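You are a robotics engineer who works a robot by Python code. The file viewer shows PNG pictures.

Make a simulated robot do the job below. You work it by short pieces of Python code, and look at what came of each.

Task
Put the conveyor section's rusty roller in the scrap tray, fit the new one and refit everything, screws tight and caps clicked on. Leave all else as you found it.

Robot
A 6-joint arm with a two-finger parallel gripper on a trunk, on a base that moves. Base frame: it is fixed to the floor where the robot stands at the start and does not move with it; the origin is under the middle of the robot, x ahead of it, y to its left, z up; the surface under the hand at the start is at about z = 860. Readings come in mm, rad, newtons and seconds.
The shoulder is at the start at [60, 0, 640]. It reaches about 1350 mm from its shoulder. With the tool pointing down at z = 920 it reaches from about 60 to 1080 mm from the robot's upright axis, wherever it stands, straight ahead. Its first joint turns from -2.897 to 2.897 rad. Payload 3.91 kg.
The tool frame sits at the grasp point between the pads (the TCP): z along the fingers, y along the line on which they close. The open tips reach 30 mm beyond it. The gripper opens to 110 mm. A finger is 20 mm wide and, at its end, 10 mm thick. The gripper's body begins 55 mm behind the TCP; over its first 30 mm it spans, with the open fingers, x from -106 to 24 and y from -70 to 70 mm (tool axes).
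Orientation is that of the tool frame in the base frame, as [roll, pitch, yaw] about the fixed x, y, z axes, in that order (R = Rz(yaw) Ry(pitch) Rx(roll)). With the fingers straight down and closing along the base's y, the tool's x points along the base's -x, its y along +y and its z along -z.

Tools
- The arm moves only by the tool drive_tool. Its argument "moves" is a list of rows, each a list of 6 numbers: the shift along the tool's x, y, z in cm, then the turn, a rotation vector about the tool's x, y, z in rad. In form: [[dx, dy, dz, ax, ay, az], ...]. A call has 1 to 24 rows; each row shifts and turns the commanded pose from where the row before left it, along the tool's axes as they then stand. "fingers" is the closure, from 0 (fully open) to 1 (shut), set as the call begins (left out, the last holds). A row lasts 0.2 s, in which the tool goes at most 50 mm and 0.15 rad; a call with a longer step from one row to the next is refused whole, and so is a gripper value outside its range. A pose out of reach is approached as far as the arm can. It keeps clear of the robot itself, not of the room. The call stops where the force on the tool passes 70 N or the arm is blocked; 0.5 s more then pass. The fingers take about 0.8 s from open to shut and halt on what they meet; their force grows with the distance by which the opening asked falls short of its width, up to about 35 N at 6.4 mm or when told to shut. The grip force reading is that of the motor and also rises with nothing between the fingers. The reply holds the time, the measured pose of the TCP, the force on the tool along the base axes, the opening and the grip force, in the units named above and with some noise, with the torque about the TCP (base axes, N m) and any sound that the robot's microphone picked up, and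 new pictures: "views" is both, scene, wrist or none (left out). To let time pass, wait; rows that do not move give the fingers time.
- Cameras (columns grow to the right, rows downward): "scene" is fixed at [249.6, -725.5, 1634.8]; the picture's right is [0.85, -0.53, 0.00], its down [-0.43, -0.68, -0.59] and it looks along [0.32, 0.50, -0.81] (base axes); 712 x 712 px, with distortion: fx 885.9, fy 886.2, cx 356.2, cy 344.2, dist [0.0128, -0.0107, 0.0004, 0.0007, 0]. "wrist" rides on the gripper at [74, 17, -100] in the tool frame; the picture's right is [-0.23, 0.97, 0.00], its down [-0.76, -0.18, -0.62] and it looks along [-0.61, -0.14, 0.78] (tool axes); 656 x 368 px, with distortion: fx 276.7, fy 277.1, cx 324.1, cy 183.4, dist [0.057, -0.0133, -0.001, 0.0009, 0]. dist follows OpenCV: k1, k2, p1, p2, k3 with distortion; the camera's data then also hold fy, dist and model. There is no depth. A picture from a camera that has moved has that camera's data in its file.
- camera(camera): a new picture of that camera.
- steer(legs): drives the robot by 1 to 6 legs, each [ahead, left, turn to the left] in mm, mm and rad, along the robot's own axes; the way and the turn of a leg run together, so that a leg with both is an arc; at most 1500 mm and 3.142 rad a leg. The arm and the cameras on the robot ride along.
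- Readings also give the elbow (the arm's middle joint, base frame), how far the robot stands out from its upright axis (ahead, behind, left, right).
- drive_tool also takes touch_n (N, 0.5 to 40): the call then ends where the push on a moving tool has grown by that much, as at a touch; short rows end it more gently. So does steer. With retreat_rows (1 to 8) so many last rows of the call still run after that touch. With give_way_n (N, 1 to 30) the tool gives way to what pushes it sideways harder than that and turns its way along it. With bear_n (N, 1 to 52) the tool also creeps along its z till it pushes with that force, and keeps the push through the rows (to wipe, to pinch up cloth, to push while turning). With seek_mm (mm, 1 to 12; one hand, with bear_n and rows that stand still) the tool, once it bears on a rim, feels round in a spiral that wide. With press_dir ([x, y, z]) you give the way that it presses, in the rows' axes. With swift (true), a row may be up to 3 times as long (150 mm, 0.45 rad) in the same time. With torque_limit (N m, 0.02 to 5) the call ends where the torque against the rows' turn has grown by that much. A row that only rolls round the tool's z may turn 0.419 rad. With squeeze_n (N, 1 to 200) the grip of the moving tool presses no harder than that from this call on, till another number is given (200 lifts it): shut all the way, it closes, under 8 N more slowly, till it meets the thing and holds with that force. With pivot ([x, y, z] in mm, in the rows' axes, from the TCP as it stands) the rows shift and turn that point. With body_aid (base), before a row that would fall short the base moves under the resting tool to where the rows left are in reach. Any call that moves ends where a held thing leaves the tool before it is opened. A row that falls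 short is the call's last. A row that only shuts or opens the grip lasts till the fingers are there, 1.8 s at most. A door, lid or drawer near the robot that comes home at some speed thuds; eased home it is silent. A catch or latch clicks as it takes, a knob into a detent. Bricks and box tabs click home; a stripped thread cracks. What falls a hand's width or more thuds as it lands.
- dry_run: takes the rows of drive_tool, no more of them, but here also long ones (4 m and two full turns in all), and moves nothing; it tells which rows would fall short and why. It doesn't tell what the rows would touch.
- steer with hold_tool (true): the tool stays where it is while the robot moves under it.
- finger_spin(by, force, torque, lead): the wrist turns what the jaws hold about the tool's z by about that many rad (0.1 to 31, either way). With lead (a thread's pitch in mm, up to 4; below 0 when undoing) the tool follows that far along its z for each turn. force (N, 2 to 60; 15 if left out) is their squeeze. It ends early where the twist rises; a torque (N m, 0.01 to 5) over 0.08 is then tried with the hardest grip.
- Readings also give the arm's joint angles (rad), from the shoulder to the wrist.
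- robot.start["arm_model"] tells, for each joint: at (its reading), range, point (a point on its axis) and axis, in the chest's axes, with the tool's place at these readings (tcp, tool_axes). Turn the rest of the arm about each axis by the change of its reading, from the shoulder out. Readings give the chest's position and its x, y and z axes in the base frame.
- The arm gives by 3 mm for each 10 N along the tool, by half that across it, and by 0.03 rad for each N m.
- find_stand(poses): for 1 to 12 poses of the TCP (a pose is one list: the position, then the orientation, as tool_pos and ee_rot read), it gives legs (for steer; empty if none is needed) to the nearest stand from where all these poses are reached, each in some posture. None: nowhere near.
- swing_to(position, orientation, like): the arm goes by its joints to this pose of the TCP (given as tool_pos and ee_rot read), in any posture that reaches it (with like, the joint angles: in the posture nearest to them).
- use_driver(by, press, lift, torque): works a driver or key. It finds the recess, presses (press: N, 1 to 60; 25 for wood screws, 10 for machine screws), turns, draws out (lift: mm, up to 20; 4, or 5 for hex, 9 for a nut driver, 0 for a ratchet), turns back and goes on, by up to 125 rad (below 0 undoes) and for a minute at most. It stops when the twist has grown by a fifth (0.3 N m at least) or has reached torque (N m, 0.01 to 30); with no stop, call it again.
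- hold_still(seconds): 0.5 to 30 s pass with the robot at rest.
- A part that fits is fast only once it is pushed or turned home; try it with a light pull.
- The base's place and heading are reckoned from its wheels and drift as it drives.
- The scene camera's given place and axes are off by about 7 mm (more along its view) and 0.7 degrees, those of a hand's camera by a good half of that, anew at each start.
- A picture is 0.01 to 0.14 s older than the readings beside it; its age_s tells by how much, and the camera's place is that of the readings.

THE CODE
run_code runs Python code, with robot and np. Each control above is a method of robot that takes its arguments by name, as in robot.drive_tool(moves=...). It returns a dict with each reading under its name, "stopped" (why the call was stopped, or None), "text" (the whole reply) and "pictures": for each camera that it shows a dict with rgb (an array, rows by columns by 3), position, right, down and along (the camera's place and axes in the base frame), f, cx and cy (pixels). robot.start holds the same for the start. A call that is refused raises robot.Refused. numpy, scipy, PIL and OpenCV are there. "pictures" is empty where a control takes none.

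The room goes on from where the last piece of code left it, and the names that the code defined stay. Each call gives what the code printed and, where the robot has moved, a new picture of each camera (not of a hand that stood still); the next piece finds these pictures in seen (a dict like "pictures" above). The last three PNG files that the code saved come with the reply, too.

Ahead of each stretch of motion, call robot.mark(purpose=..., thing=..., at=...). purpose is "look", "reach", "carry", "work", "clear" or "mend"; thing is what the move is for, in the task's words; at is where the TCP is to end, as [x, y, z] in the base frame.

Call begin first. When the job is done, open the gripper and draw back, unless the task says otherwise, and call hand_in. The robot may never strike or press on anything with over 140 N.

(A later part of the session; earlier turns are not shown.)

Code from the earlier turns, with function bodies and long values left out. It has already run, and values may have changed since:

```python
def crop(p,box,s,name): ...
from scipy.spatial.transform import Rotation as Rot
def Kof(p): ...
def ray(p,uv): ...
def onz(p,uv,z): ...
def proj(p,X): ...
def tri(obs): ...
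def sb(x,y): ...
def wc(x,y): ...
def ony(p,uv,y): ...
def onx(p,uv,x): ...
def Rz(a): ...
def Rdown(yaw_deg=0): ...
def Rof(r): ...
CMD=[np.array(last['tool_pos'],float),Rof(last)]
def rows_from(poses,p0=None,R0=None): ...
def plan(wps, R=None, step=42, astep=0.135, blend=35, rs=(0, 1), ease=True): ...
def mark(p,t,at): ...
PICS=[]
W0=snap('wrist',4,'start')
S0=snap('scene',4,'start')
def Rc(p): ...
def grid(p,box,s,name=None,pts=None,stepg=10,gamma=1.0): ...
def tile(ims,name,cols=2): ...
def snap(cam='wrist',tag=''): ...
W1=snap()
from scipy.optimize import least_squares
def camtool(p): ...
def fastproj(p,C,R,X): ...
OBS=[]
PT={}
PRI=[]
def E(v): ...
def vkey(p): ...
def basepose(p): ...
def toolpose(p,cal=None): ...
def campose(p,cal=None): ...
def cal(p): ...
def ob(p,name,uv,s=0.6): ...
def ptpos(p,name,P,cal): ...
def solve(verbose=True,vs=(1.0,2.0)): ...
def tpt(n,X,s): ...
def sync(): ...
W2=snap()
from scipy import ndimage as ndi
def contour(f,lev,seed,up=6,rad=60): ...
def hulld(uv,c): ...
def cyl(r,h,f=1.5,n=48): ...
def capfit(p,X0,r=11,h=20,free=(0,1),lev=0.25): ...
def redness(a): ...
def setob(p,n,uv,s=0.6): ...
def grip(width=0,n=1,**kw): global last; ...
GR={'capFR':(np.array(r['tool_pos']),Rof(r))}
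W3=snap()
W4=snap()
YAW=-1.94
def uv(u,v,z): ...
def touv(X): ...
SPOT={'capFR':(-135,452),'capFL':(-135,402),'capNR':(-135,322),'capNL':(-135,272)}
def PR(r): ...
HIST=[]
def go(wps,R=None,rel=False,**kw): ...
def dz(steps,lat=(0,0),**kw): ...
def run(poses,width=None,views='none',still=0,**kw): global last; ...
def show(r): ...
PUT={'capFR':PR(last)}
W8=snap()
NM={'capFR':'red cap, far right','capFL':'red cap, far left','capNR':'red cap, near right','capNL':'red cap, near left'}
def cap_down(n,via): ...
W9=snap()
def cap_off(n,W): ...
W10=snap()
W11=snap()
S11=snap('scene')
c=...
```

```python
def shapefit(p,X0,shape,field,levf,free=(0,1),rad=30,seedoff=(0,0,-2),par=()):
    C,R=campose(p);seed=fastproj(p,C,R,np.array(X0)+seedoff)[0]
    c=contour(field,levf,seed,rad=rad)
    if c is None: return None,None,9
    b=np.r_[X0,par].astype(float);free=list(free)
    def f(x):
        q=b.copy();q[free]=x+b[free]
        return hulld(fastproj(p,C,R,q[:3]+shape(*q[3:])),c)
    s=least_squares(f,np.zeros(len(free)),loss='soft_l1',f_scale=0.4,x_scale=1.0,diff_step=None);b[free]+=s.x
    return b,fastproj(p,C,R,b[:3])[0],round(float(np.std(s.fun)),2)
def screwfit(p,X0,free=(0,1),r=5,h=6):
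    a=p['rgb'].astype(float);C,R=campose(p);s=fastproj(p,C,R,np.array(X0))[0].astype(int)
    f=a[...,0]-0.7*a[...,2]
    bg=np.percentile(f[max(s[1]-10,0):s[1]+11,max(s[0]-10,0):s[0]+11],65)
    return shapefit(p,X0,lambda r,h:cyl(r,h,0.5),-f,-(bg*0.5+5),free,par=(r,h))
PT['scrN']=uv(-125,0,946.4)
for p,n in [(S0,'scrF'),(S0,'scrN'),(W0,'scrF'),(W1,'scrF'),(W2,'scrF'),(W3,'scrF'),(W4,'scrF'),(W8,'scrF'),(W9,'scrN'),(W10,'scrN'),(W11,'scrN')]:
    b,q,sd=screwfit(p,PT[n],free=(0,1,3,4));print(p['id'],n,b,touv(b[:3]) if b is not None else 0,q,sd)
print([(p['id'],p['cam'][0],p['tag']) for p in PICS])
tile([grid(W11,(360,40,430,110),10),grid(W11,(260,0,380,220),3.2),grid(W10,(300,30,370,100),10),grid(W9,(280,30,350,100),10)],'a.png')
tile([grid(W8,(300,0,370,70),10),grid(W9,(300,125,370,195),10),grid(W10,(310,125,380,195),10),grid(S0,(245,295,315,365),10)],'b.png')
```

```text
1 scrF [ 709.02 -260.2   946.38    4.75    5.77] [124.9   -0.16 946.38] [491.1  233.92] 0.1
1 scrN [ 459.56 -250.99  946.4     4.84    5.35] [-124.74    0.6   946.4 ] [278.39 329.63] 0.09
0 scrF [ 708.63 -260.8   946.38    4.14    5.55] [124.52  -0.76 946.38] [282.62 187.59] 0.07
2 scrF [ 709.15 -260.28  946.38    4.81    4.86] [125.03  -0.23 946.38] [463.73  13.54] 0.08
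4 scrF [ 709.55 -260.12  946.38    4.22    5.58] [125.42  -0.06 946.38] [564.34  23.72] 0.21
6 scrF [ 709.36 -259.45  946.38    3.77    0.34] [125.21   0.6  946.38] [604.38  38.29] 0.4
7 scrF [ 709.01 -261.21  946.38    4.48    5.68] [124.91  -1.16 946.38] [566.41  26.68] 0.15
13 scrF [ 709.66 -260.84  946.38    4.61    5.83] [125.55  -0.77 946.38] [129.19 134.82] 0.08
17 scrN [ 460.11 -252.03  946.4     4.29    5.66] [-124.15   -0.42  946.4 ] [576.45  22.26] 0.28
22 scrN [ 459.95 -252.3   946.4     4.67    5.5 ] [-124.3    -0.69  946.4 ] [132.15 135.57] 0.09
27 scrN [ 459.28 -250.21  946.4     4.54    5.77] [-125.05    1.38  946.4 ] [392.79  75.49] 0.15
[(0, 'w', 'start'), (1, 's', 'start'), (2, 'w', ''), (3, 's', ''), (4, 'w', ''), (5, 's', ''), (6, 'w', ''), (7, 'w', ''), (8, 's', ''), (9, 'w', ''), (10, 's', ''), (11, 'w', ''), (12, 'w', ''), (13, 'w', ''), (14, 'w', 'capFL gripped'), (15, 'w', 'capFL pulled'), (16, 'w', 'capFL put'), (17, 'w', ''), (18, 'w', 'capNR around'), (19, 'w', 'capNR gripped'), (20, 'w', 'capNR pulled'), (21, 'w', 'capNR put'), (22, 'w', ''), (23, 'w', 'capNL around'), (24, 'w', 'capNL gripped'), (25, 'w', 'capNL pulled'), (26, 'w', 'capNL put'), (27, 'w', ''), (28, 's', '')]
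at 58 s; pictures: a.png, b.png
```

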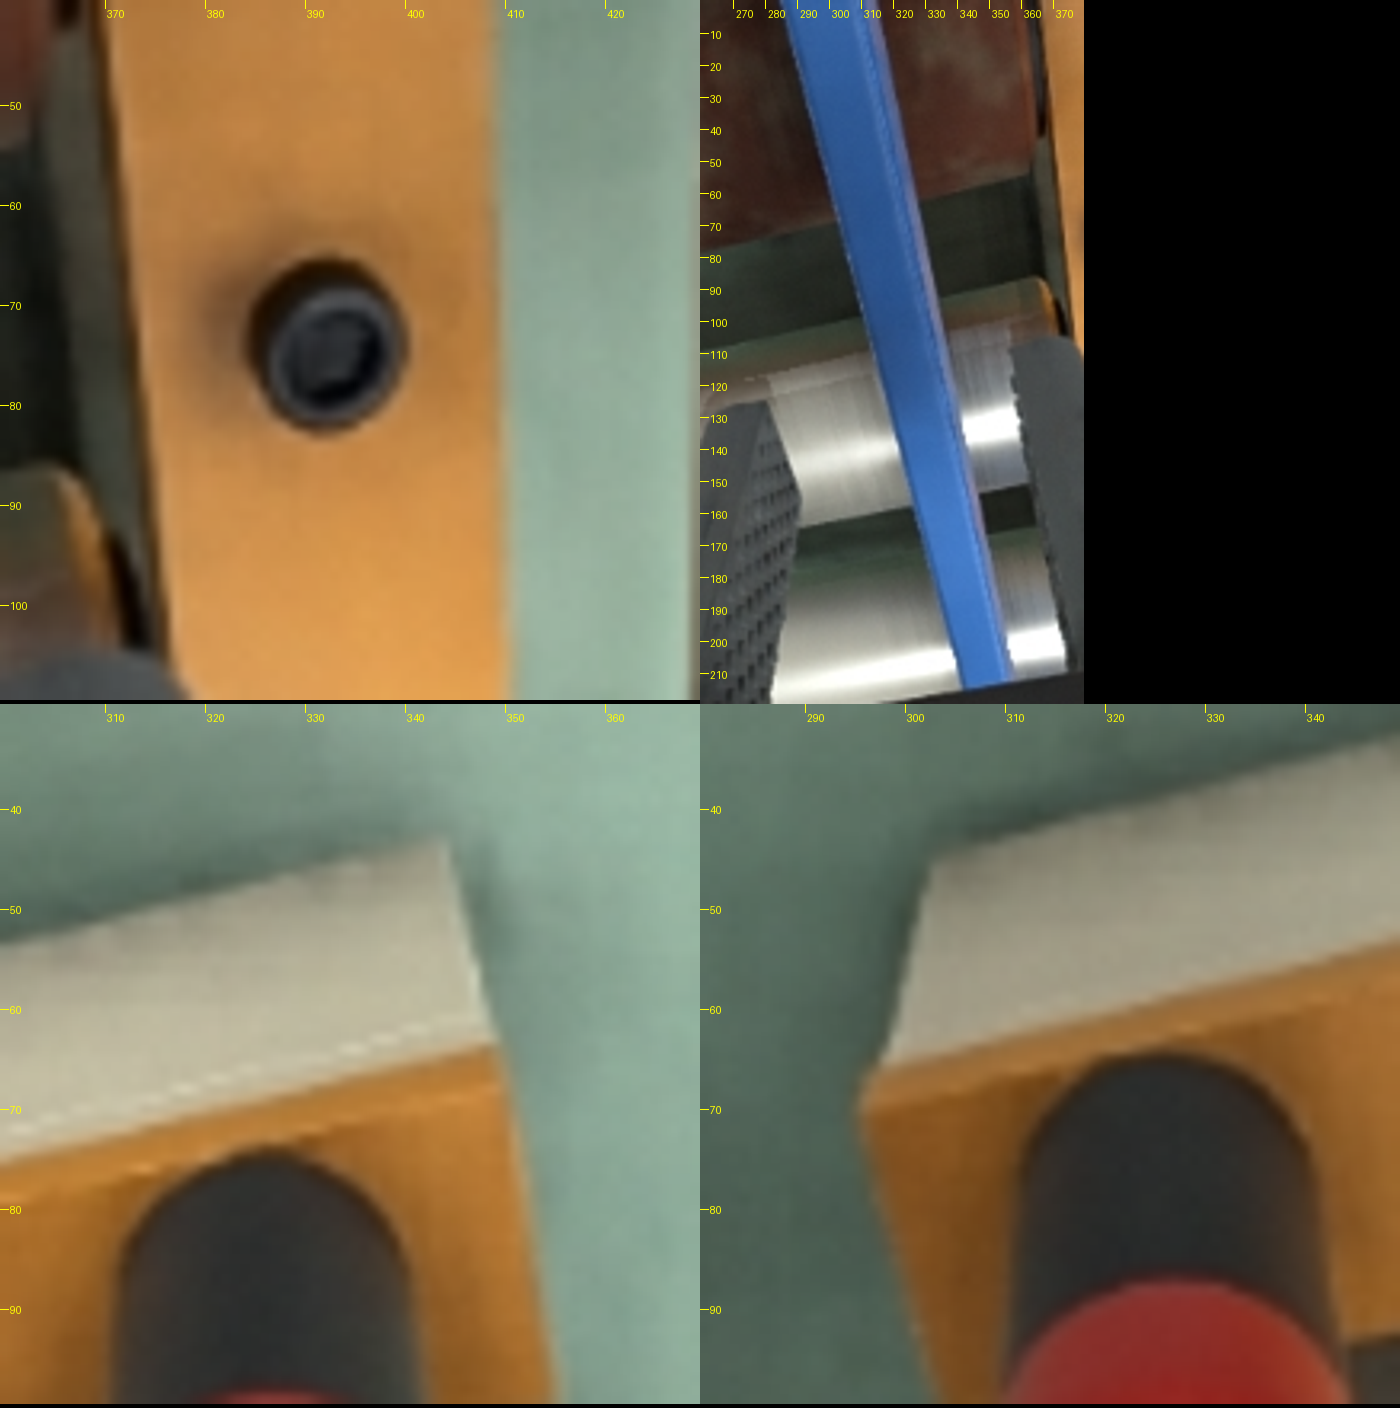

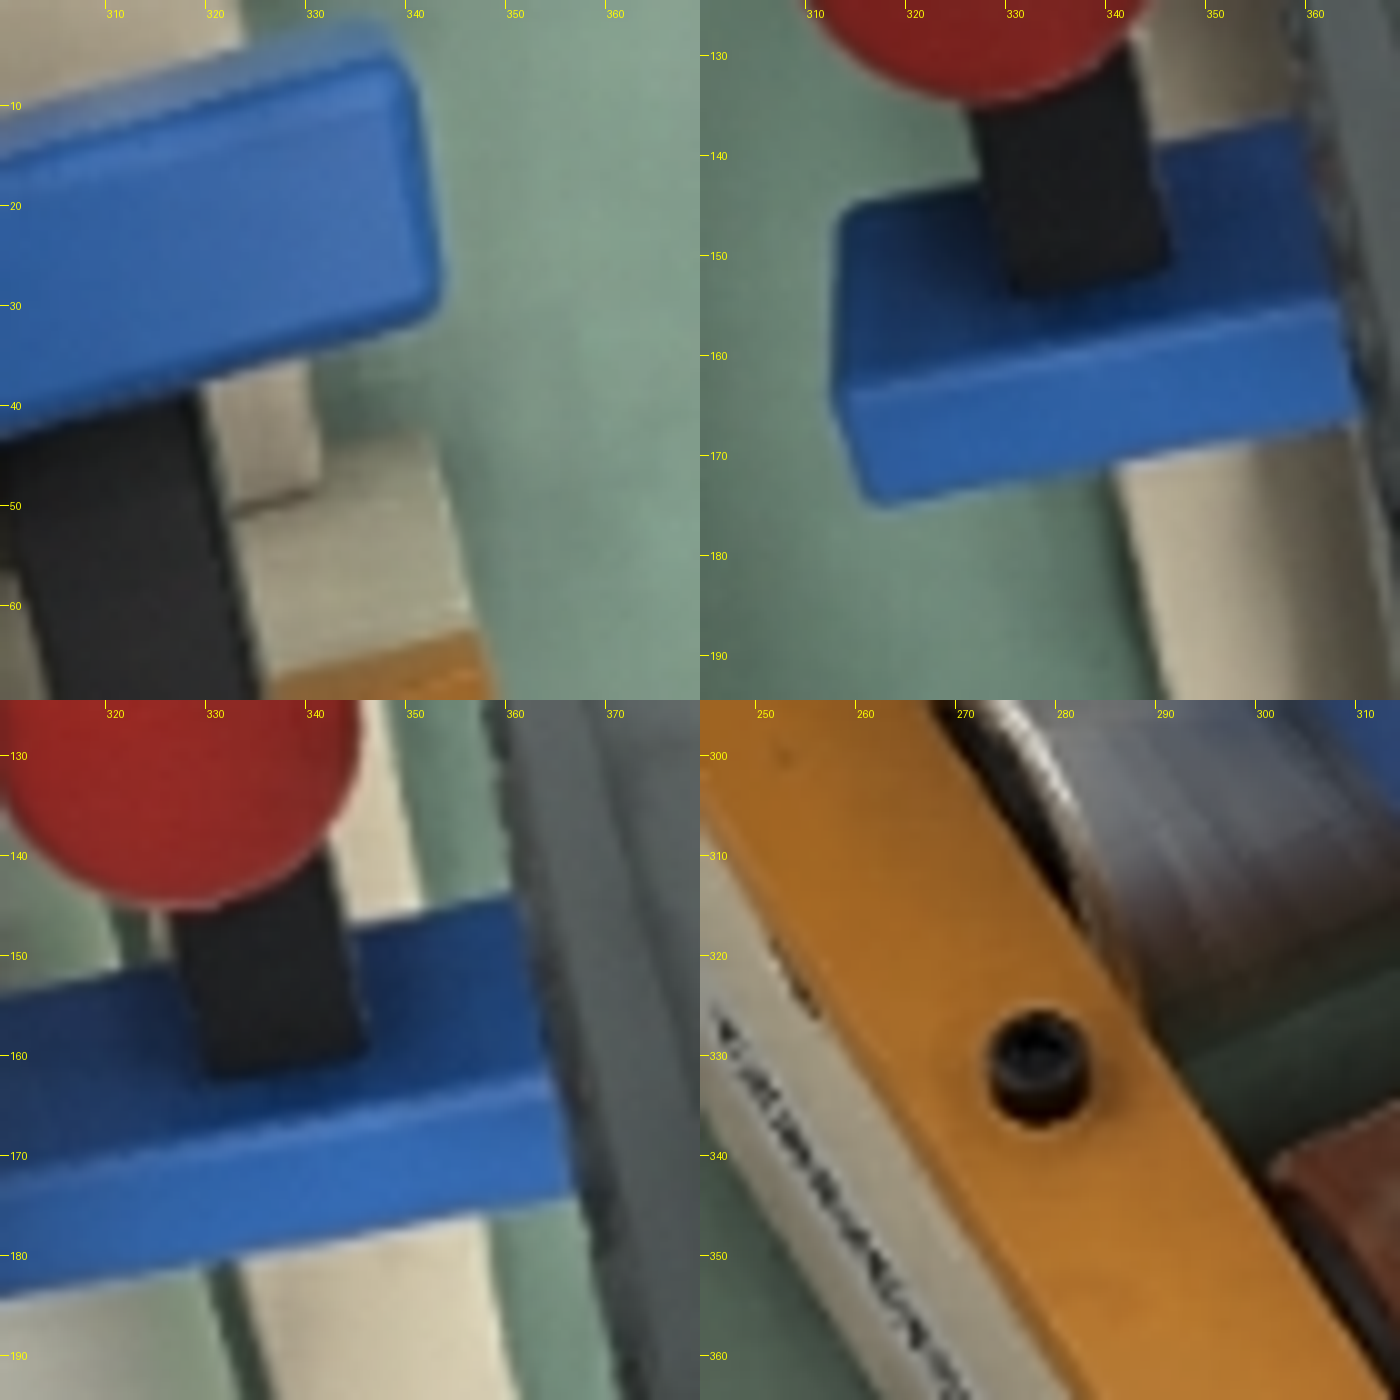

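```python
for p,n in [(S0,'scrF'),(S0,'scrN'),(W0,'scrF'),(W1,'scrF'),(W2,'scrF'),(W4,'scrF'),(W8,'scrF'),(W9,'scrN'),(W10,'scrN'),(W11,'scrN')]:
    b,q,sd=screwfit(p,PT[n],free=(0,1,3,4));setob(p,n,q,0.4)
ob(W8,'rFLi',(340,4));ob(W8,'rFLo',(344.2,31.2))
ob(W9,'rNRo',(312.3,164.5));ob(W9,'rNRi',(316.3,176))
ob(W9,'fNR',(302.6,44.8));ob(S0,'fNR',(362,517.7),1)
ob(W10,'fNL',(344,42.8));ob(W8,'fFLi',(342.8,42.8));ob(W0,'fFLi',(398.5,129.7),1)
ob(W9,'sNR',(294.8,70.7));ob(S0,'sNR',(359.3,479),0.8)
ob(W10,'sNL',(350.2,67.5));ob(S0,'sNL',(193.3,223.8),0.8)
OBS[:]=[o for o in OBS if o[1]!='fNL']
PRI.append(lambda P:np.array([P['scrN'][2]-P['scrF'][2],P['sNR'][2]-P['sFRi'][2],P['sNL'][2]-P['sFRi'][2],P['fNR'][2]-P['fFLi'][2]])/0.3)
solve(vs=(0.7,2.0))
ORG=np.mean([PT[k] for k in('capFL','capFR','capNL','capNR')],0)
d=(PT['capFL']-PT['capFR'])+(PT['capNL']-PT['capNR']);e=(PT['capFL']-PT['capNL'])+(PT['capFR']-PT['capNR'])
print(ORG,np.degrees(np.arctan2(-d[0],d[1])),np.degrees(np.arctan2(e[1],e[0])),np.linalg.norm(d)/2,np.linalg.norm(e)/2)
for k in PT:
    if k[0]!='@': print(k,touv(PT[k]))
```

```text
cost 19.4 mount [-6.47 -0.85  0.01 -2.98  3.14 -2.9 ] scene [ 0.91  0.77 -5.6  -5.89  4.51 -0.78]
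  view (np.float64(456.0), np.float64(-410.3), np.float64(1045.0)) [-0.22  0.8  -0.09  0.65 -0.57  0.32]
  view (np.float64(460.7), np.float64(-98.2), np.float64(1043.9)) [-0.19  0.07 -0.28  0.14  0.01  0.31]
  view (np.float64(507.1), np.float64(-252.2), np.float64(1036.9)) [ 0.16 -0.43 -0.17 -0.3  -0.18  0.16]
  view (np.float64(555.4), np.float64(-168.8), np.float64(1140.3)) [ 0.14  0.28  0.48 -0.31 -0.09  0.29]
  view (np.float64(699.1), np.float64(-403.9), np.float64(1173.2)) [-0.11 -0.19 -0.03  0.48  0.7  -0.43]
  view (np.float64(702.8), np.float64(-416.2), np.float64(1049.4)) [ 0.14  0.39  0.31  0.71 -0.13 -0.15]
  view (np.float64(704.4), np.float64(-413.3), np.float64(1048.0)) [ 0.4  -0.61 -0.11 -0.88  0.27  0.35]
  view (np.float64(711.9), np.float64(-106.3), np.float64(1042.7)) [-0.31 -0.28 -0.01 -0.28  0.33 -0.35]
   @Lm [-9.66 -0.13 30.11]
   @Lp [ 9.83 -0.28 29.86]
   @Rm [-9.61  0.25 30.05]
   @Rp [ 9.76  0.26 29.95]
   capFL [ 714.23 -105.88 1002.68]
   capFR [ 703.47 -415.02 1002.6 ]
   capNL [ 464.92  -96.49 1002.61]
   capNR [ 454.31 -406.06 1002.61]
   fFLi [705.8  -85.71 859.97]
   fNR [ 443.52 -425.35  859.97]
   rFLi [662.92 -84.63 981.99]
   rFLib [663.19 -85.26 958.29]
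   rFLo [674.41 -84.88 981.95]
   rFRi [ 650.89 -432.53  982.  ]
   rFRib [ 651.47 -433.05  957.88]
   rFRo [ 662.53 -433.14  982.07]
   rNRi [ 505.73 -427.24  981.93]
   rNRo [ 494.67 -426.99  982.01]
   sFRi [ 690.49 -434.39  942.07]
   sNL [453.54 -76.28 942.05]
   sNR [ 441.53 -425.66  942.07]
   scrF [ 708.92 -260.44  947.03]
   scrN [ 459.45 -251.19  947.07]
[ 584.23 -255.86 1002.63] -1.9782580993766685 -2.1083475775345266 309.53869586600166 249.4015133566065
capFL [ 124.85  154.3  1002.68]
capFR [ 124.55 -155.03 1002.6 ]
capNL [-124.64  155.24 1002.61]
capNR [-124.76 -154.51 1002.61]
rFLi [ 72.84 173.8  981.99]
rFLib [ 73.14 173.18 958.29]
rFLo [ 84.33 173.94 981.95]
rFRi [  72.6  -174.31  982.  ]
rFRib [  73.2  -174.81  957.88]
rFRo [  84.25 -174.52  982.07]
rNRi [ -72.66 -173.94  981.93]
rNRo [ -83.72 -174.06  982.01]
sFRi [ 112.23 -174.82  942.07]
scrF [124.77  -0.35 947.03]
scrN [-124.87    0.44  947.07]
fFLi [115.74 174.17 859.97]
fNR [-134.9  -174.16  859.97]
sNL [-136.7   175.05  942.05]
sNR [-136.87 -174.53  942.07]
at 58 s; pictures: none, as the robot has not moved
```

```python
YAW=-2.03
for n,pid in (('capFR',12),('capFL',16),('capNR',21),('capNL',26)):
    X=PUT[n][0]+[0,0,-15]
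    b,q,sd=capfit(S11,X,free=(0,1),r=10.5,h=20,lev=0.3)
    b2,q2,sd2=capfit(PICS[pid],X,free=(0,1),r=10.5,h=20.5,lev=0.3)
    print(n,PUT[n][0],tri([(cal(S11),q),(cal(PICS[pid]),q2)]),sd,sd2)
def edge(p,A,B,sign=None,field=None,win=4,n=40,frame=None):
    # sub-pixel edge points along the picture of the 3D segment A-B
    C,R=campose(p);t=np.linspace(0,1,n)[:,None];X=np.array(A)*(1-t)+np.array(B)*t
    q=fastproj(p,C,R,X);tg=np.gradient(q,axis=0);tg/=np.linalg.norm(tg,axis=1)[:,None];nr=np.c_[-tg[:,1],tg[:,0]]
    a=p['rgb'].astype(float) if field is None else field[...,None]
    s=np.arange(-win,win+.01,.25);out=[]
    H,W=a.shape[:2]
    for i in range(n):
        if not(3<q[i,0]<W-4 and 3<q[i,1]<H-4): continue
        pr=0
        for o in(-1,0,1):
            xy=q[i]+s[:,None]*nr[i]+o*tg[i]
            pr=pr+np.stack([ndi.map_coordinates(a[...,k],[xy[:,1],xy[:,0]],order=1,mode='nearest') for k in range(a.shape[2])],1)/3
        g=ndi.gaussian_filter1d(pr,2.5,axis=0,order=1,mode='nearest')
        g=np.linalg.norm(g,axis=1) if sign is None else sign*g[:,0]
        k=np.argmax(g)
        if 0<k<len(s)-1:
            d=0.5*(g[k-1]-g[k+1])/(g[k-1]-2*g[k]+g[k+1]+1e-9)
            out.append(q[i]+(s[k]+d*.25)*nr[i])
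    return np.array(out)
def edgeuv(p,u,v0,v1,z,**kw):
    e=edge(p,uv(u,v0,z),uv(u,v1,z),**kw);C=cal(p);X=np.array([touv(onz(C,x,z)) for x in e])
    s=least_squares(lambda c:c[0]+c[1]*X[:,1]-X[:,0],[u,0],loss='cauchy',f_scale=0.15)
    return round(s.x[0],2),round(s.x[1]*1000,1),round(float(np.median(np.abs(s.fun))),2),len(X)
a=W11['rgb'].astype(float);bl=a[...,2]-a[...,0]
print('rail inner',edgeuv(W11,-72.5,-55,75,982,field=bl),'outer',edgeuv(W11,-84.5,-55,75,982,field=bl,win=3))
print('strip',edgeuv(W11,-112.5,-60,15,942),edgeuv(W11,-137.5,-60,30,942))
```

```text
capFR [468.9 202.6 891.7] (array([468.84, 201.63, 877.75]), [1.0, 1.0]) 0.8666113716574093 0.8739833327264307
capFL [461.8 149.1 893. ] (array([459.79, 149.58, 879.8 ]), [0.33, 0.33]) 0.7348530634856106 0.819773390772937
capNR [459.9  69.9 891.6] (array([458.23,  70.08, 880.09]), [0.57, 0.57]) 0.978682668067057 0.8777388302107735
capNL [457.6  20.9 892.2] (array([454.54,  20.81, 880.6 ]), [0.1, 0.1]) 0.8910297030749577 1.0218338725184053
rail inner (np.float64(-72.79), np.float64(-5.2), 0.04, 40) outer (np.float64(-84.66), np.float64(-4.4), 0.19, 39)
strip (np.float64(-113.11), np.float64(-0.9), 0.03, 30) (np.float64(-136.77), np.float64(-0.8), 0.04, 29)
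at 58 s; pictures: none, as the robot has not moved
```

```python
r=go([uv(-78.6,0,990)],Rdown(YAW+90),rel=True,step=20,width=30)
W12=snap(tag='railN around')
r=grip(0);GR['railN']=PR(r);GRC={'railN':(CMD[0].copy(),CMD[1].copy())}
W13=snap(tag='railN gripped');S13=snap('scene',tag='railN gripped')
```

```text
t 59.4 pos [ 502.9 -255.3  988.9] uv [-81.3   -2.32] err [-0.93 -1.28  0.8 ] rot [-3.9  2.1  4.9] F [0.1, -0.3, -0.1] T [-0.01, 0.0, 0.0] w 29.8 g 0.1
t 59.9 pos [ 504.3 -255.9  990.1] uv [-79.88  -2.87] err [ 0.47 -1.88  2.  ] rot [-4.   1.   2.9] F [3.4, -1.0, 0.5] T [0.01, -0.06, 0.0] w 11.6 g 35.1
   > mean force: [2.27, 0.07, 0.7]
at 60 s; pictures: scene, wrist
```

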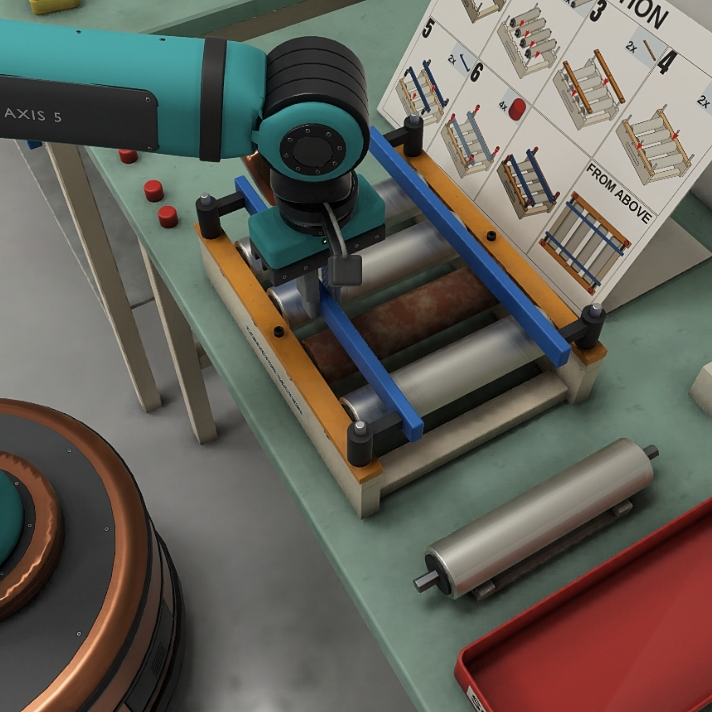

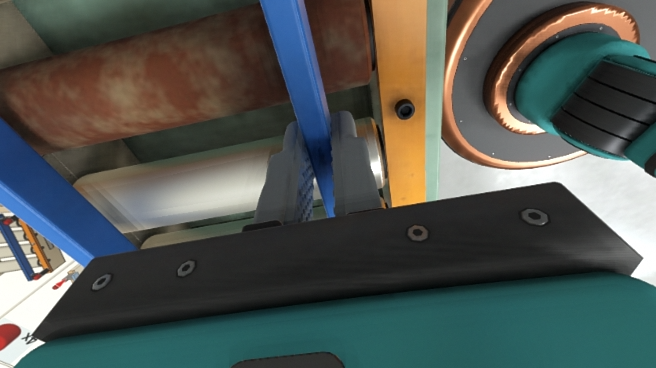

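```python
mark('work','near blue rail',CMD[0]+[0,0,65])
r=dz([2,4]+[5]*8,lat=(1,0),touch_n=18)
W14=snap(tag='railN up');S14=snap('scene',tag='railN up')
tile([grid(S14,(170,150,250,240),8),grid(S14,(330,380,440,480),7)],'a.png')
```

```text
t 62.4 pos [ 505.7 -254.8 1034.4] uv [-78.52  -1.72] err [ 0.87 -0.78  0.3 ] rot [-12.    1.4   1.9] F [1.2, -2.6, -3.0] T [-0.31, -0.09, -0.01] w 11.5 g 35.0
at 62 s; pictures: scene, wrist, a.png
```

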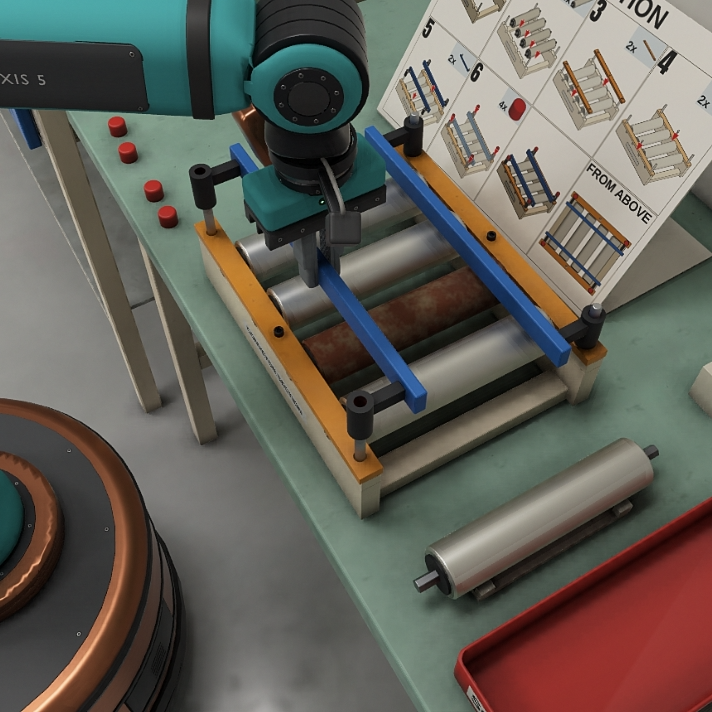

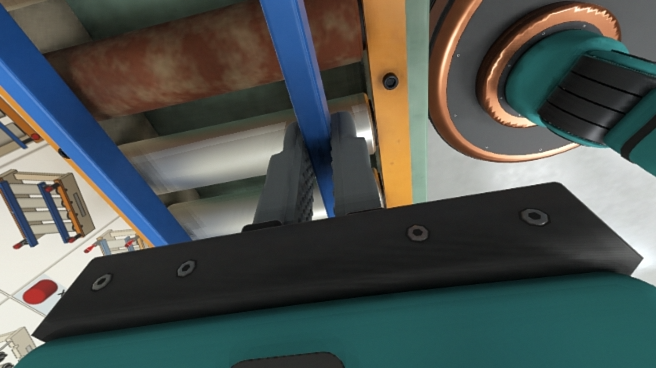

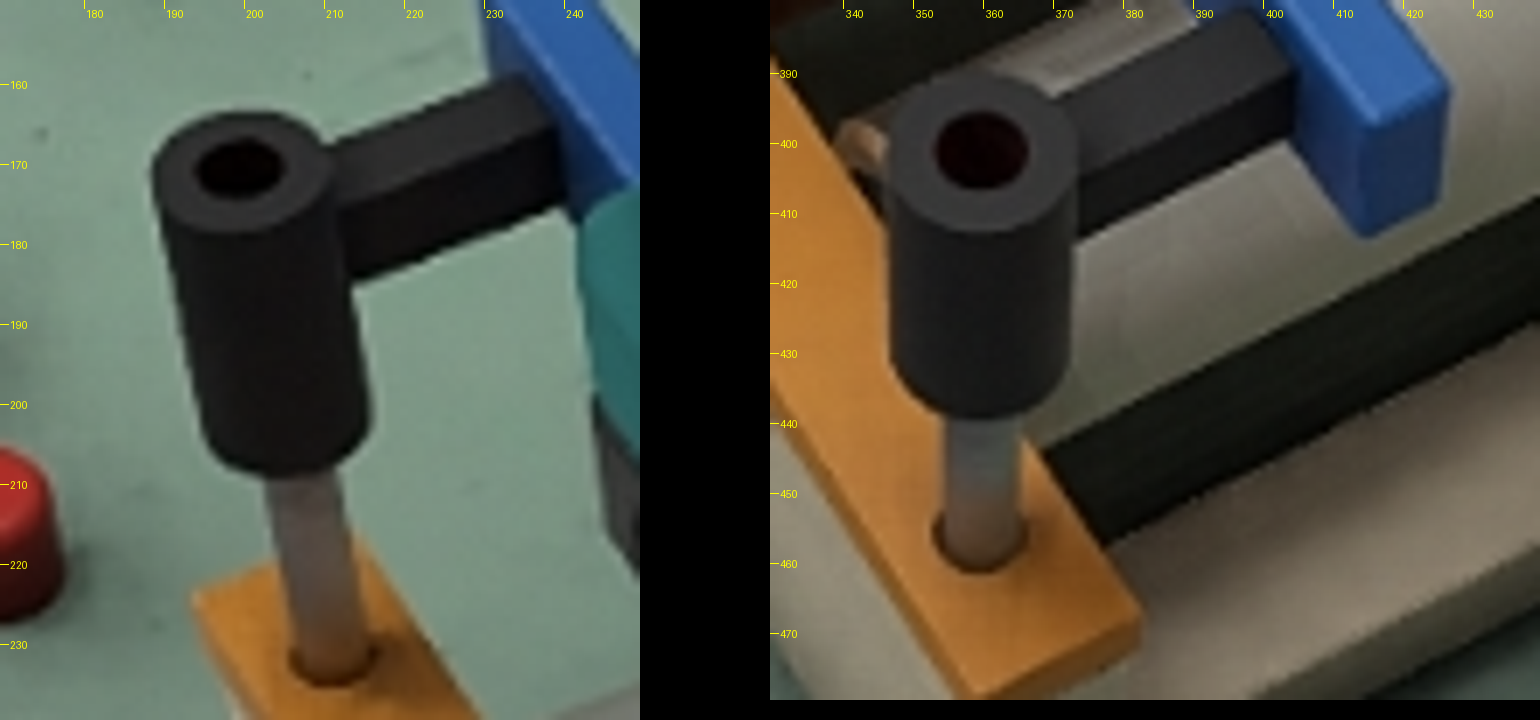

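```python
r=dz([4,4,4,5,5],lat=(0.3,-0.5),touch_n=18)
W15=snap(tag='railN free');S15=snap('scene',tag='railN free')
tile([grid(S15,(170,125,250,240),7),grid(S15,(330,365,440,480),7)],'a.png')
```

```text
t 64.0 pos [ 502.9 -254.  1057.1] uv [-81.35  -1.02] err [-2.23  0.52  1.  ] rot [-2.9  2.1  2.9] F [-0.3, -0.6, -1.3] T [0.0, -0.01, 0.02] w 11.5 g 34.8
at 64 s; pictures: scene, wrist, a.png
```

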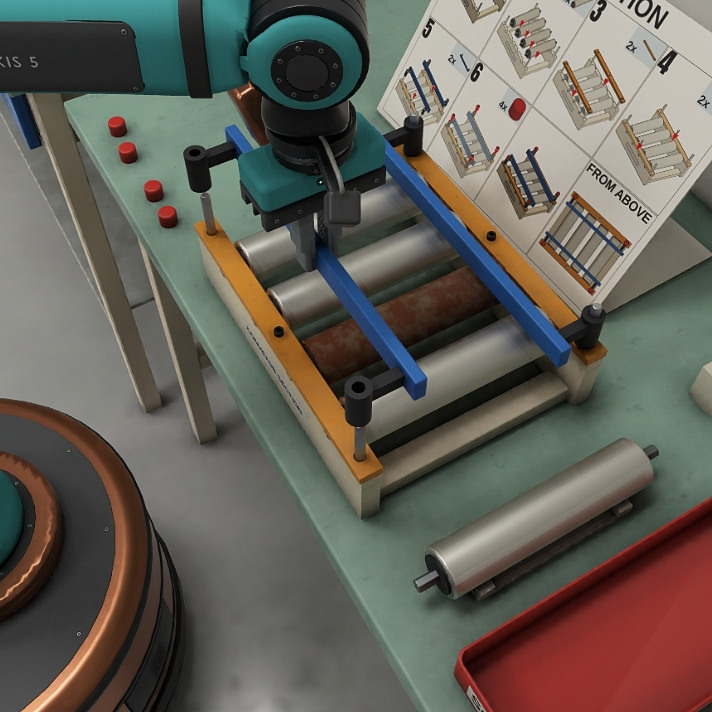

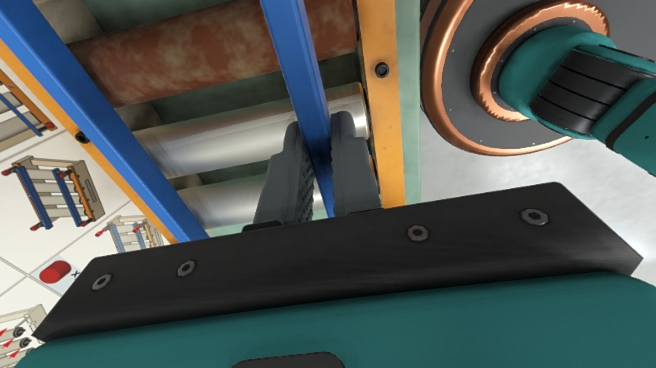

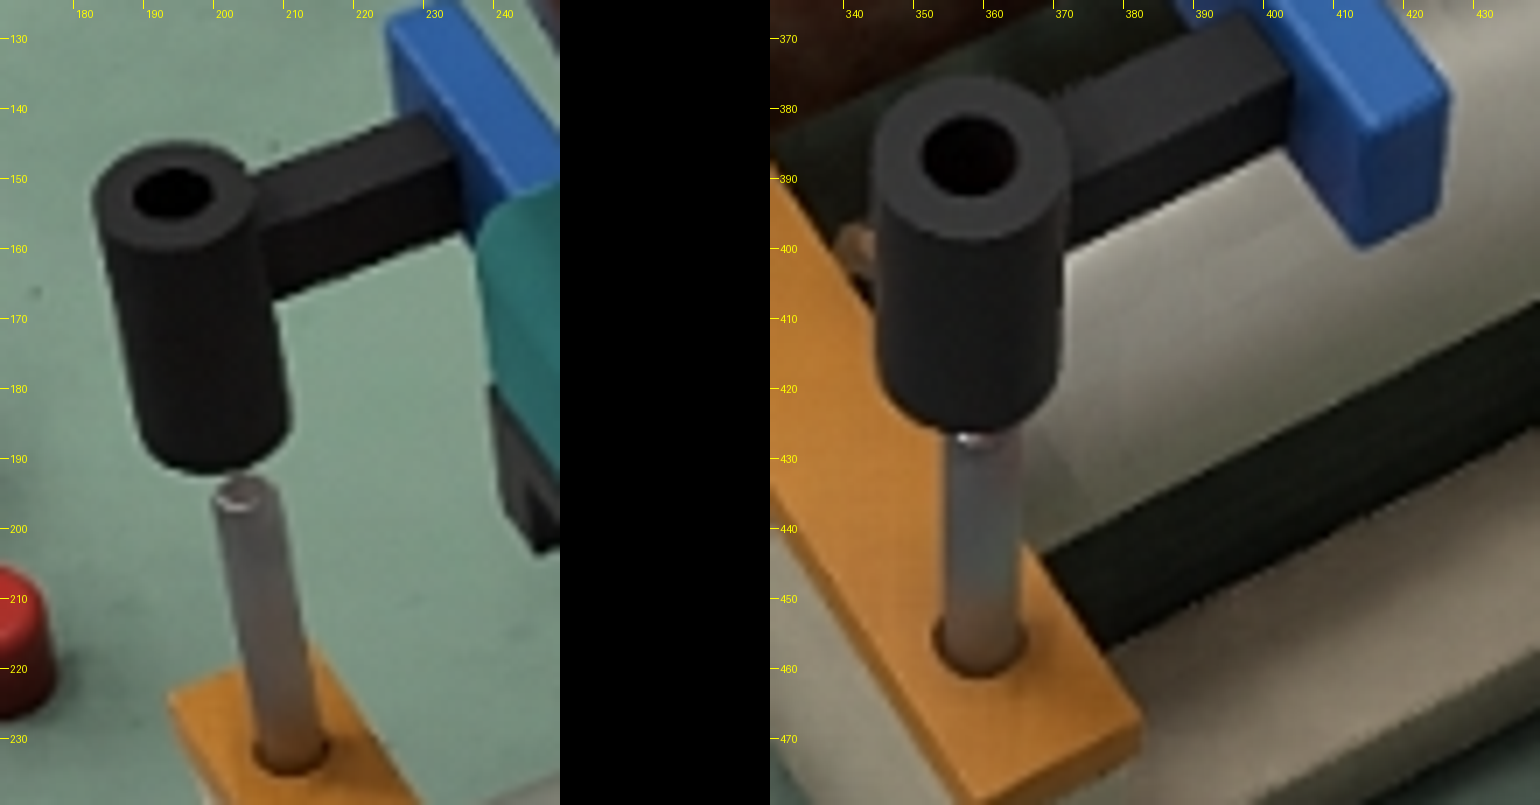

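```python
def Rtilt(deg,yaw=90): return E(Rz(np.radians(YAW))@np.array([0,np.radians(deg),0]))@Rdown(YAW+yaw)
mark('carry','near blue rail',uv(-77.5,367,893))
r=go([uv(-79,40,1072),uv(-77.5,367,1072),uv(-77.5,367,902)],Rtilt(15),blend=45,step=42,rs=(0.45,0.92))
W16=snap();S16=snap('scene')
```

```text
t 67.9 pos [517.  114.1 902.5] uv [-80.3  367.35] err [-2.78  0.45  0.5 ] rot [ 0.   0.8 -2.8] F [0.2, 0.4, -1.6] T [-0.01, -0.06, -0.01] w 11.5 g 34.8
at 68 s; pictures: scene, wrist
```

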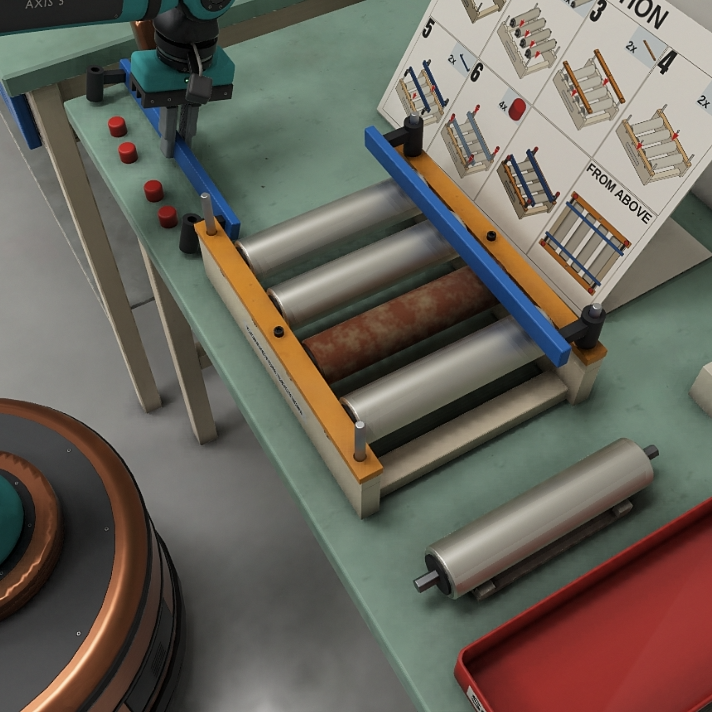

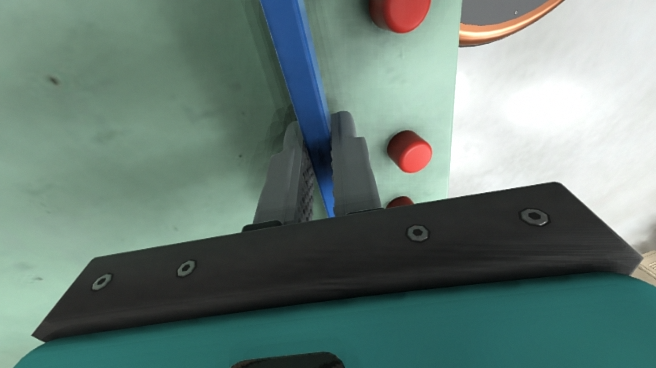

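```python
r=dz([-2.5,-2]+[-1]*11,touch_n=3);PUT['railN']=PR(r);PUTC={'railN':(CMD[0].copy(),CMD[1].copy())}
W17=snap(tag='railN touch');S17=snap('scene',tag='railN touch')
if r['stopped']:
    mark('clear','near blue rail',CMD[0]+[10,0,40])
    grip(24,n=2)
    W18=snap(tag='railN put');S18=snap('scene',tag='railN put')
    tile([grid(S17,(70,45,260,260),3.5),grid(S18,(70,45,260,260),3.5)],'a.png')
```

```text
t 69.5 pos [518.8 113.2 896.7] uv [-78.47 366.51] err [-0.98 -0.45  0.  ] rot [-2.   0.9 -2.8] F [0.5, 0.7, -1.7] T [0.0, 0.0, 0.01] w 11.5 g 35.2
   > stopped in row 6: the force on the tool changed by as much as was asked; the commanded pose now lies on the row's line, as far along as the tool got
t 70.3 pos [518.3 113.2 896.6] uv [-78.97 366.5 ] err [-1.48 -0.45 -0.1 ] rot [-2.   0.9 -2.8] F [-0.3, 0.0, -0.6] T [0.03, 0.01, 0.0] w 24.4 g 0.0
   > mean force: [-0.01, 0.19, -0.37]
at 70 s; pictures: scene, wrist, a.png
```

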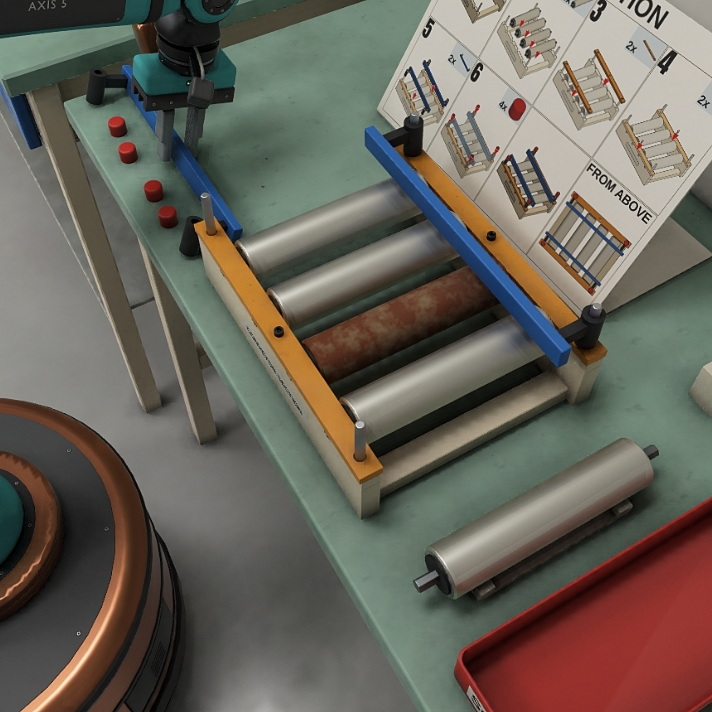

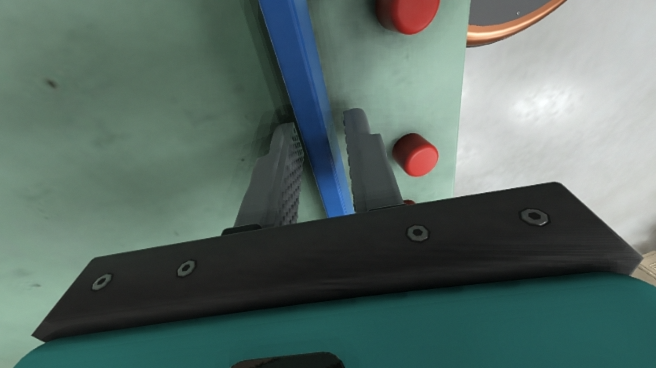

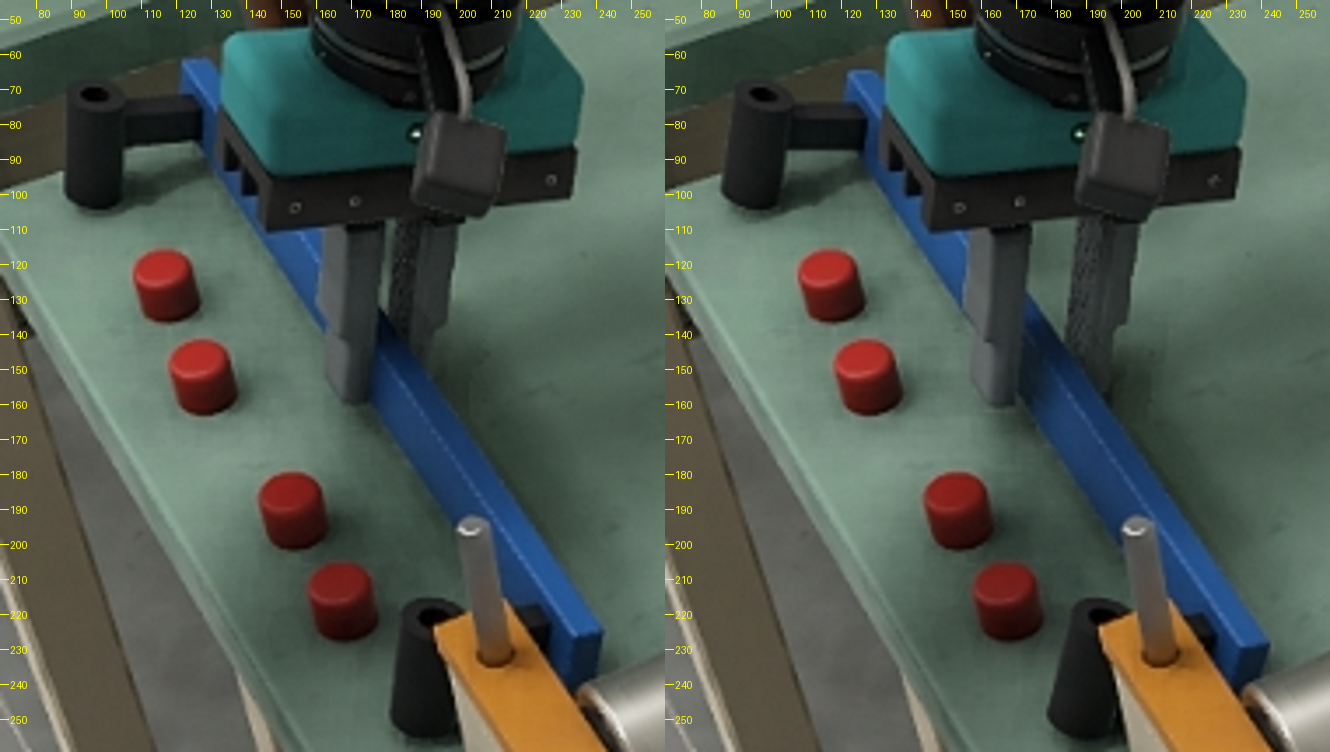

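```python
ax=-CMD[1][:,2];side=-CMD[1][:,1]
p=CMD[0].copy();R=CMD[1].copy()
run([(p+ax*s+side*1.0,R) for s in (5,15,30)],width=26)
mark('reach','far blue rail',uv(78.6,0,990))
r=go([CMD[0]+ax*60+[0,0,40],uv(50,190,1075),uv(78.6,0,1075),uv(78.6,0,1030)],Rdown(YAW+90),blend=50,step=46,rs=(0,0.6),width=32)
W19=snap();S19=snap('scene')
a=W19['rgb'].astype(float);bl=a[...,2]-a[...,0]
print('rail outer',edgeuv(W19,84.5,-55,20,982,field=bl),'inner',edgeuv(W19,72.5,-55,20,982,field=bl,win=3))
print('strip',edgeuv(W19,112.5,-60,10,942),edgeuv(W19,137.5,-60,10,942))
```

```text
t 71.5 pos [528.2 114.4 924.4] uv [-69.11 368.05] err [-0.31  1.06 -1.02] rot [-1.9  2.9 -2.8] F [0.0, -0.5, 0.2] T [-0.03, -0.01, 0.01] w 26.5 g 0.2
t 75.3 pos [ 662.3 -258.8 1030.8] uv [78.12 -0.17] err [-0.48 -0.15  0.8 ] rot [4.1 1.5 4.2] F [-0.3, -0.3, 0.4] T [0.01, 0.01, -0.04] w 32.6 g 0.0
rail outer (np.float64(83.86), np.float64(-4.3), 0.03, 40) inner (np.float64(71.7), np.float64(0.8), 0.04, 39)
strip (np.float64(112.55), np.float64(-4.1), 0.05, 39) (np.float64(136.22), np.float64(-0.2), 0.04, 40)
at 75 s; pictures: scene, wrist
```

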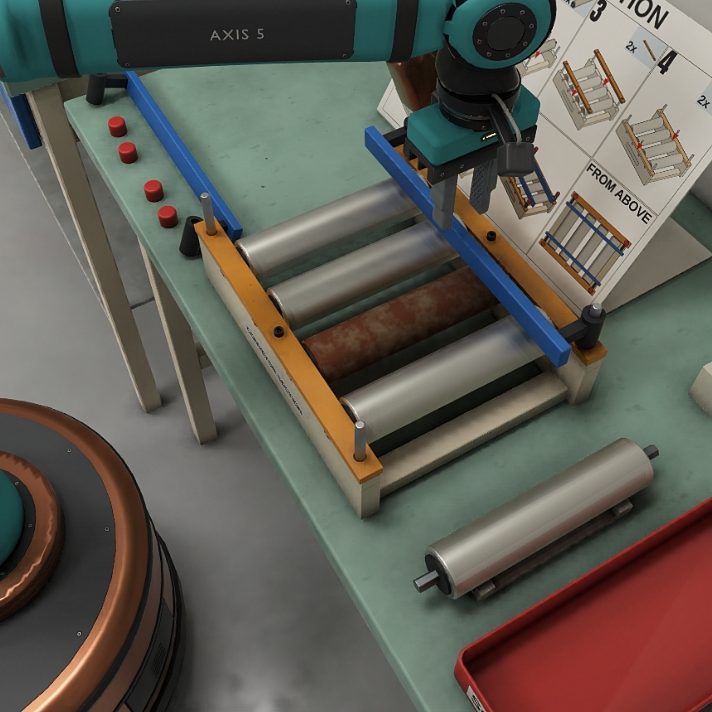

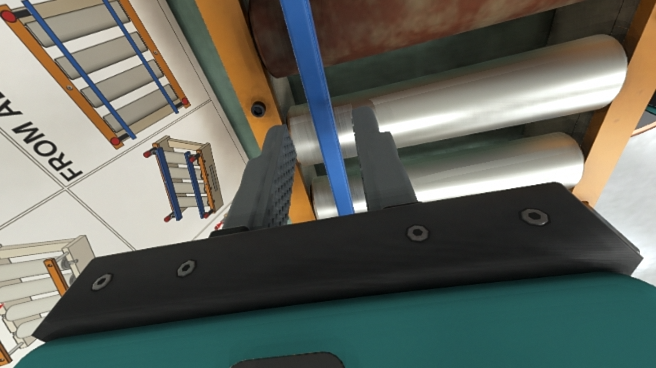

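```python
r=go([uv(78.2,0,990)],Rdown(YAW+90),rel=True,step=20,width=28)
snap(tag='railF around')
r=grip(0);GR['railF']=PR(r);GRC['railF']=(CMD[0].copy(),CMD[1].copy())
snap(tag='railF gripped');snap('scene',tag='railF gripped')
assert 10<r['gripper_width']<13
mark('work','far blue rail',CMD[0]+[0,0,67])
lat=np.clip(np.array(r['ft_force'][:2])*0.3,-1.5,1.5)
r=dz([2,4]+[5]*8,lat=lat,touch_n=18)
snap(tag='railF up');snap('scene',tag='railF up')
if not r['stopped']:
    r=dz([4,4,4,5,5],touch_n=18)
    snap(tag='railF free');S=snap('scene',tag='railF free')
```

```text
t 76.4 pos [ 661.3 -259.7  988.1] uv [77.15 -1.11] err [-1.57 -1.22 -1.1 ] rot [ 4.9 -1.2 -0.5] F [0.0, 0.7, 0.6] T [-0.03, -0.01, 0.0] w 28.2 g 0.1
t 77.0 pos [ 662.2 -259.4  990.1] uv [78.04 -0.77] err [-0.67 -0.92  0.9 ] rot [-1.   0.1  2.5] F [5.1, -2.6, 0.9] T [-0.05, -0.05, -0.01] w 11.5 g 35.2
   > mean force: [2.44, -0.97, 1.66]
t 79.4 pos [ 663.5 -258.8 1035.9] uv [79.32 -0.13] err [-0.87  0.46  0.7 ] rot [-1.8  5.3  3.4] F [-1.7, -1.8, -2.3] T [0.06, 0.17, -0.2] w 11.4 g 34.5
t 80.9 pos [ 664.3 -258.4 1057.6] uv [80.11  0.3 ] err [-0.07  0.86  0.4 ] rot [ 2.  -1.1  0.5] F [0.0, -0.7, -1.9] T [-0.02, 0.01, 0.01] w 11.4 g 35.3
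at 81 s; pictures: scene, wrist
```

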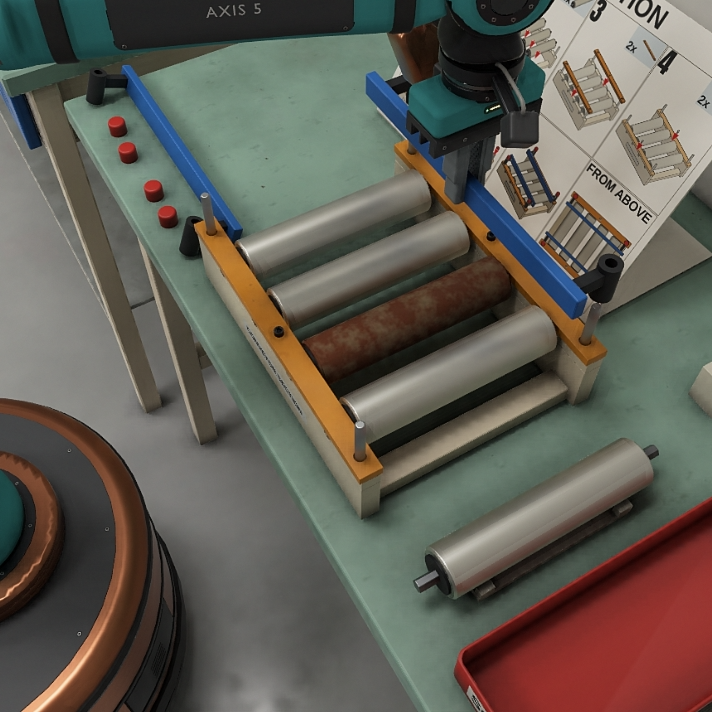

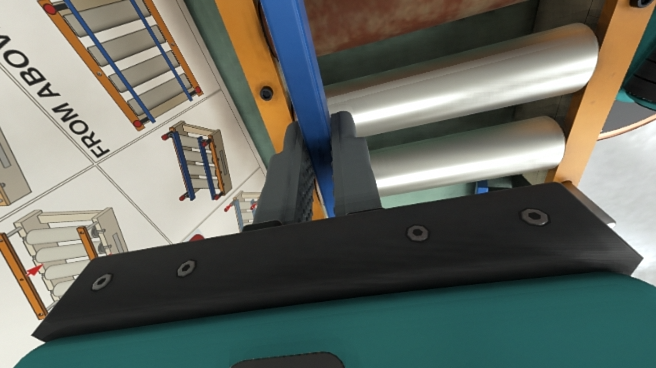

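```python
mark('carry','far blue rail',uv(100,367,897))
r=go([uv(80,40,1072),uv(100,367,1072),uv(100,367,904)],Rtilt(-15),blend=45,step=42,rs=(0.45,0.92))
snap();snap('scene')
r=dz([-2,-1.5]+[-1]*9,touch_n=3);PUT['railF']=PR(r);PUTC['railF']=(CMD[0].copy(),CMD[1].copy())
snap(tag='railF touch');snap('scene',tag='railF touch')
if r['stopped'] and r['tool_pos'][2]<900:
    mark('clear','far blue rail',CMD[0]+[-10,0,40])
    grip(24,n=2)
    snap(tag='railF put');snap('scene',tag='railF put')
```

```text
t 84.9 pos [693.2 107.  903.3] uv [ 96.04 366.49] err [-3.97 -0.36 -0.7 ] rot [ 0.   1.2 -2.8] F [0.3, -0.1, -1.2] T [0.0, 0.01, 0.0] w 11.6 g 35.4
t 87.4 pos [695.5 108.7 896.3] uv [ 98.28 368.28] err [-1.67  1.34  0.  ] rot [-2.   1.3 -2.8] F [-0.6, -0.6, -0.9] T [-0.07, 0.0, 0.0] w 11.6 g 35.1
   > stopped in row 10: the force on the tool changed by as much as was asked; the commanded pose now lies on the row's line, as far along as the tool got
t 88.2 pos [696.  108.2 896. ] uv [ 98.8  367.79] err [-1.17  0.84 -0.3 ] rot [-1.9  3.3 -2.8] F [-0.2, -0.7, -0.6] T [-0.01, 0.0, -0.01] w 24.0 g 0.1
   > mean force: [0.03, 0.04, -0.3]
at 88 s; pictures: scene, wrist
```

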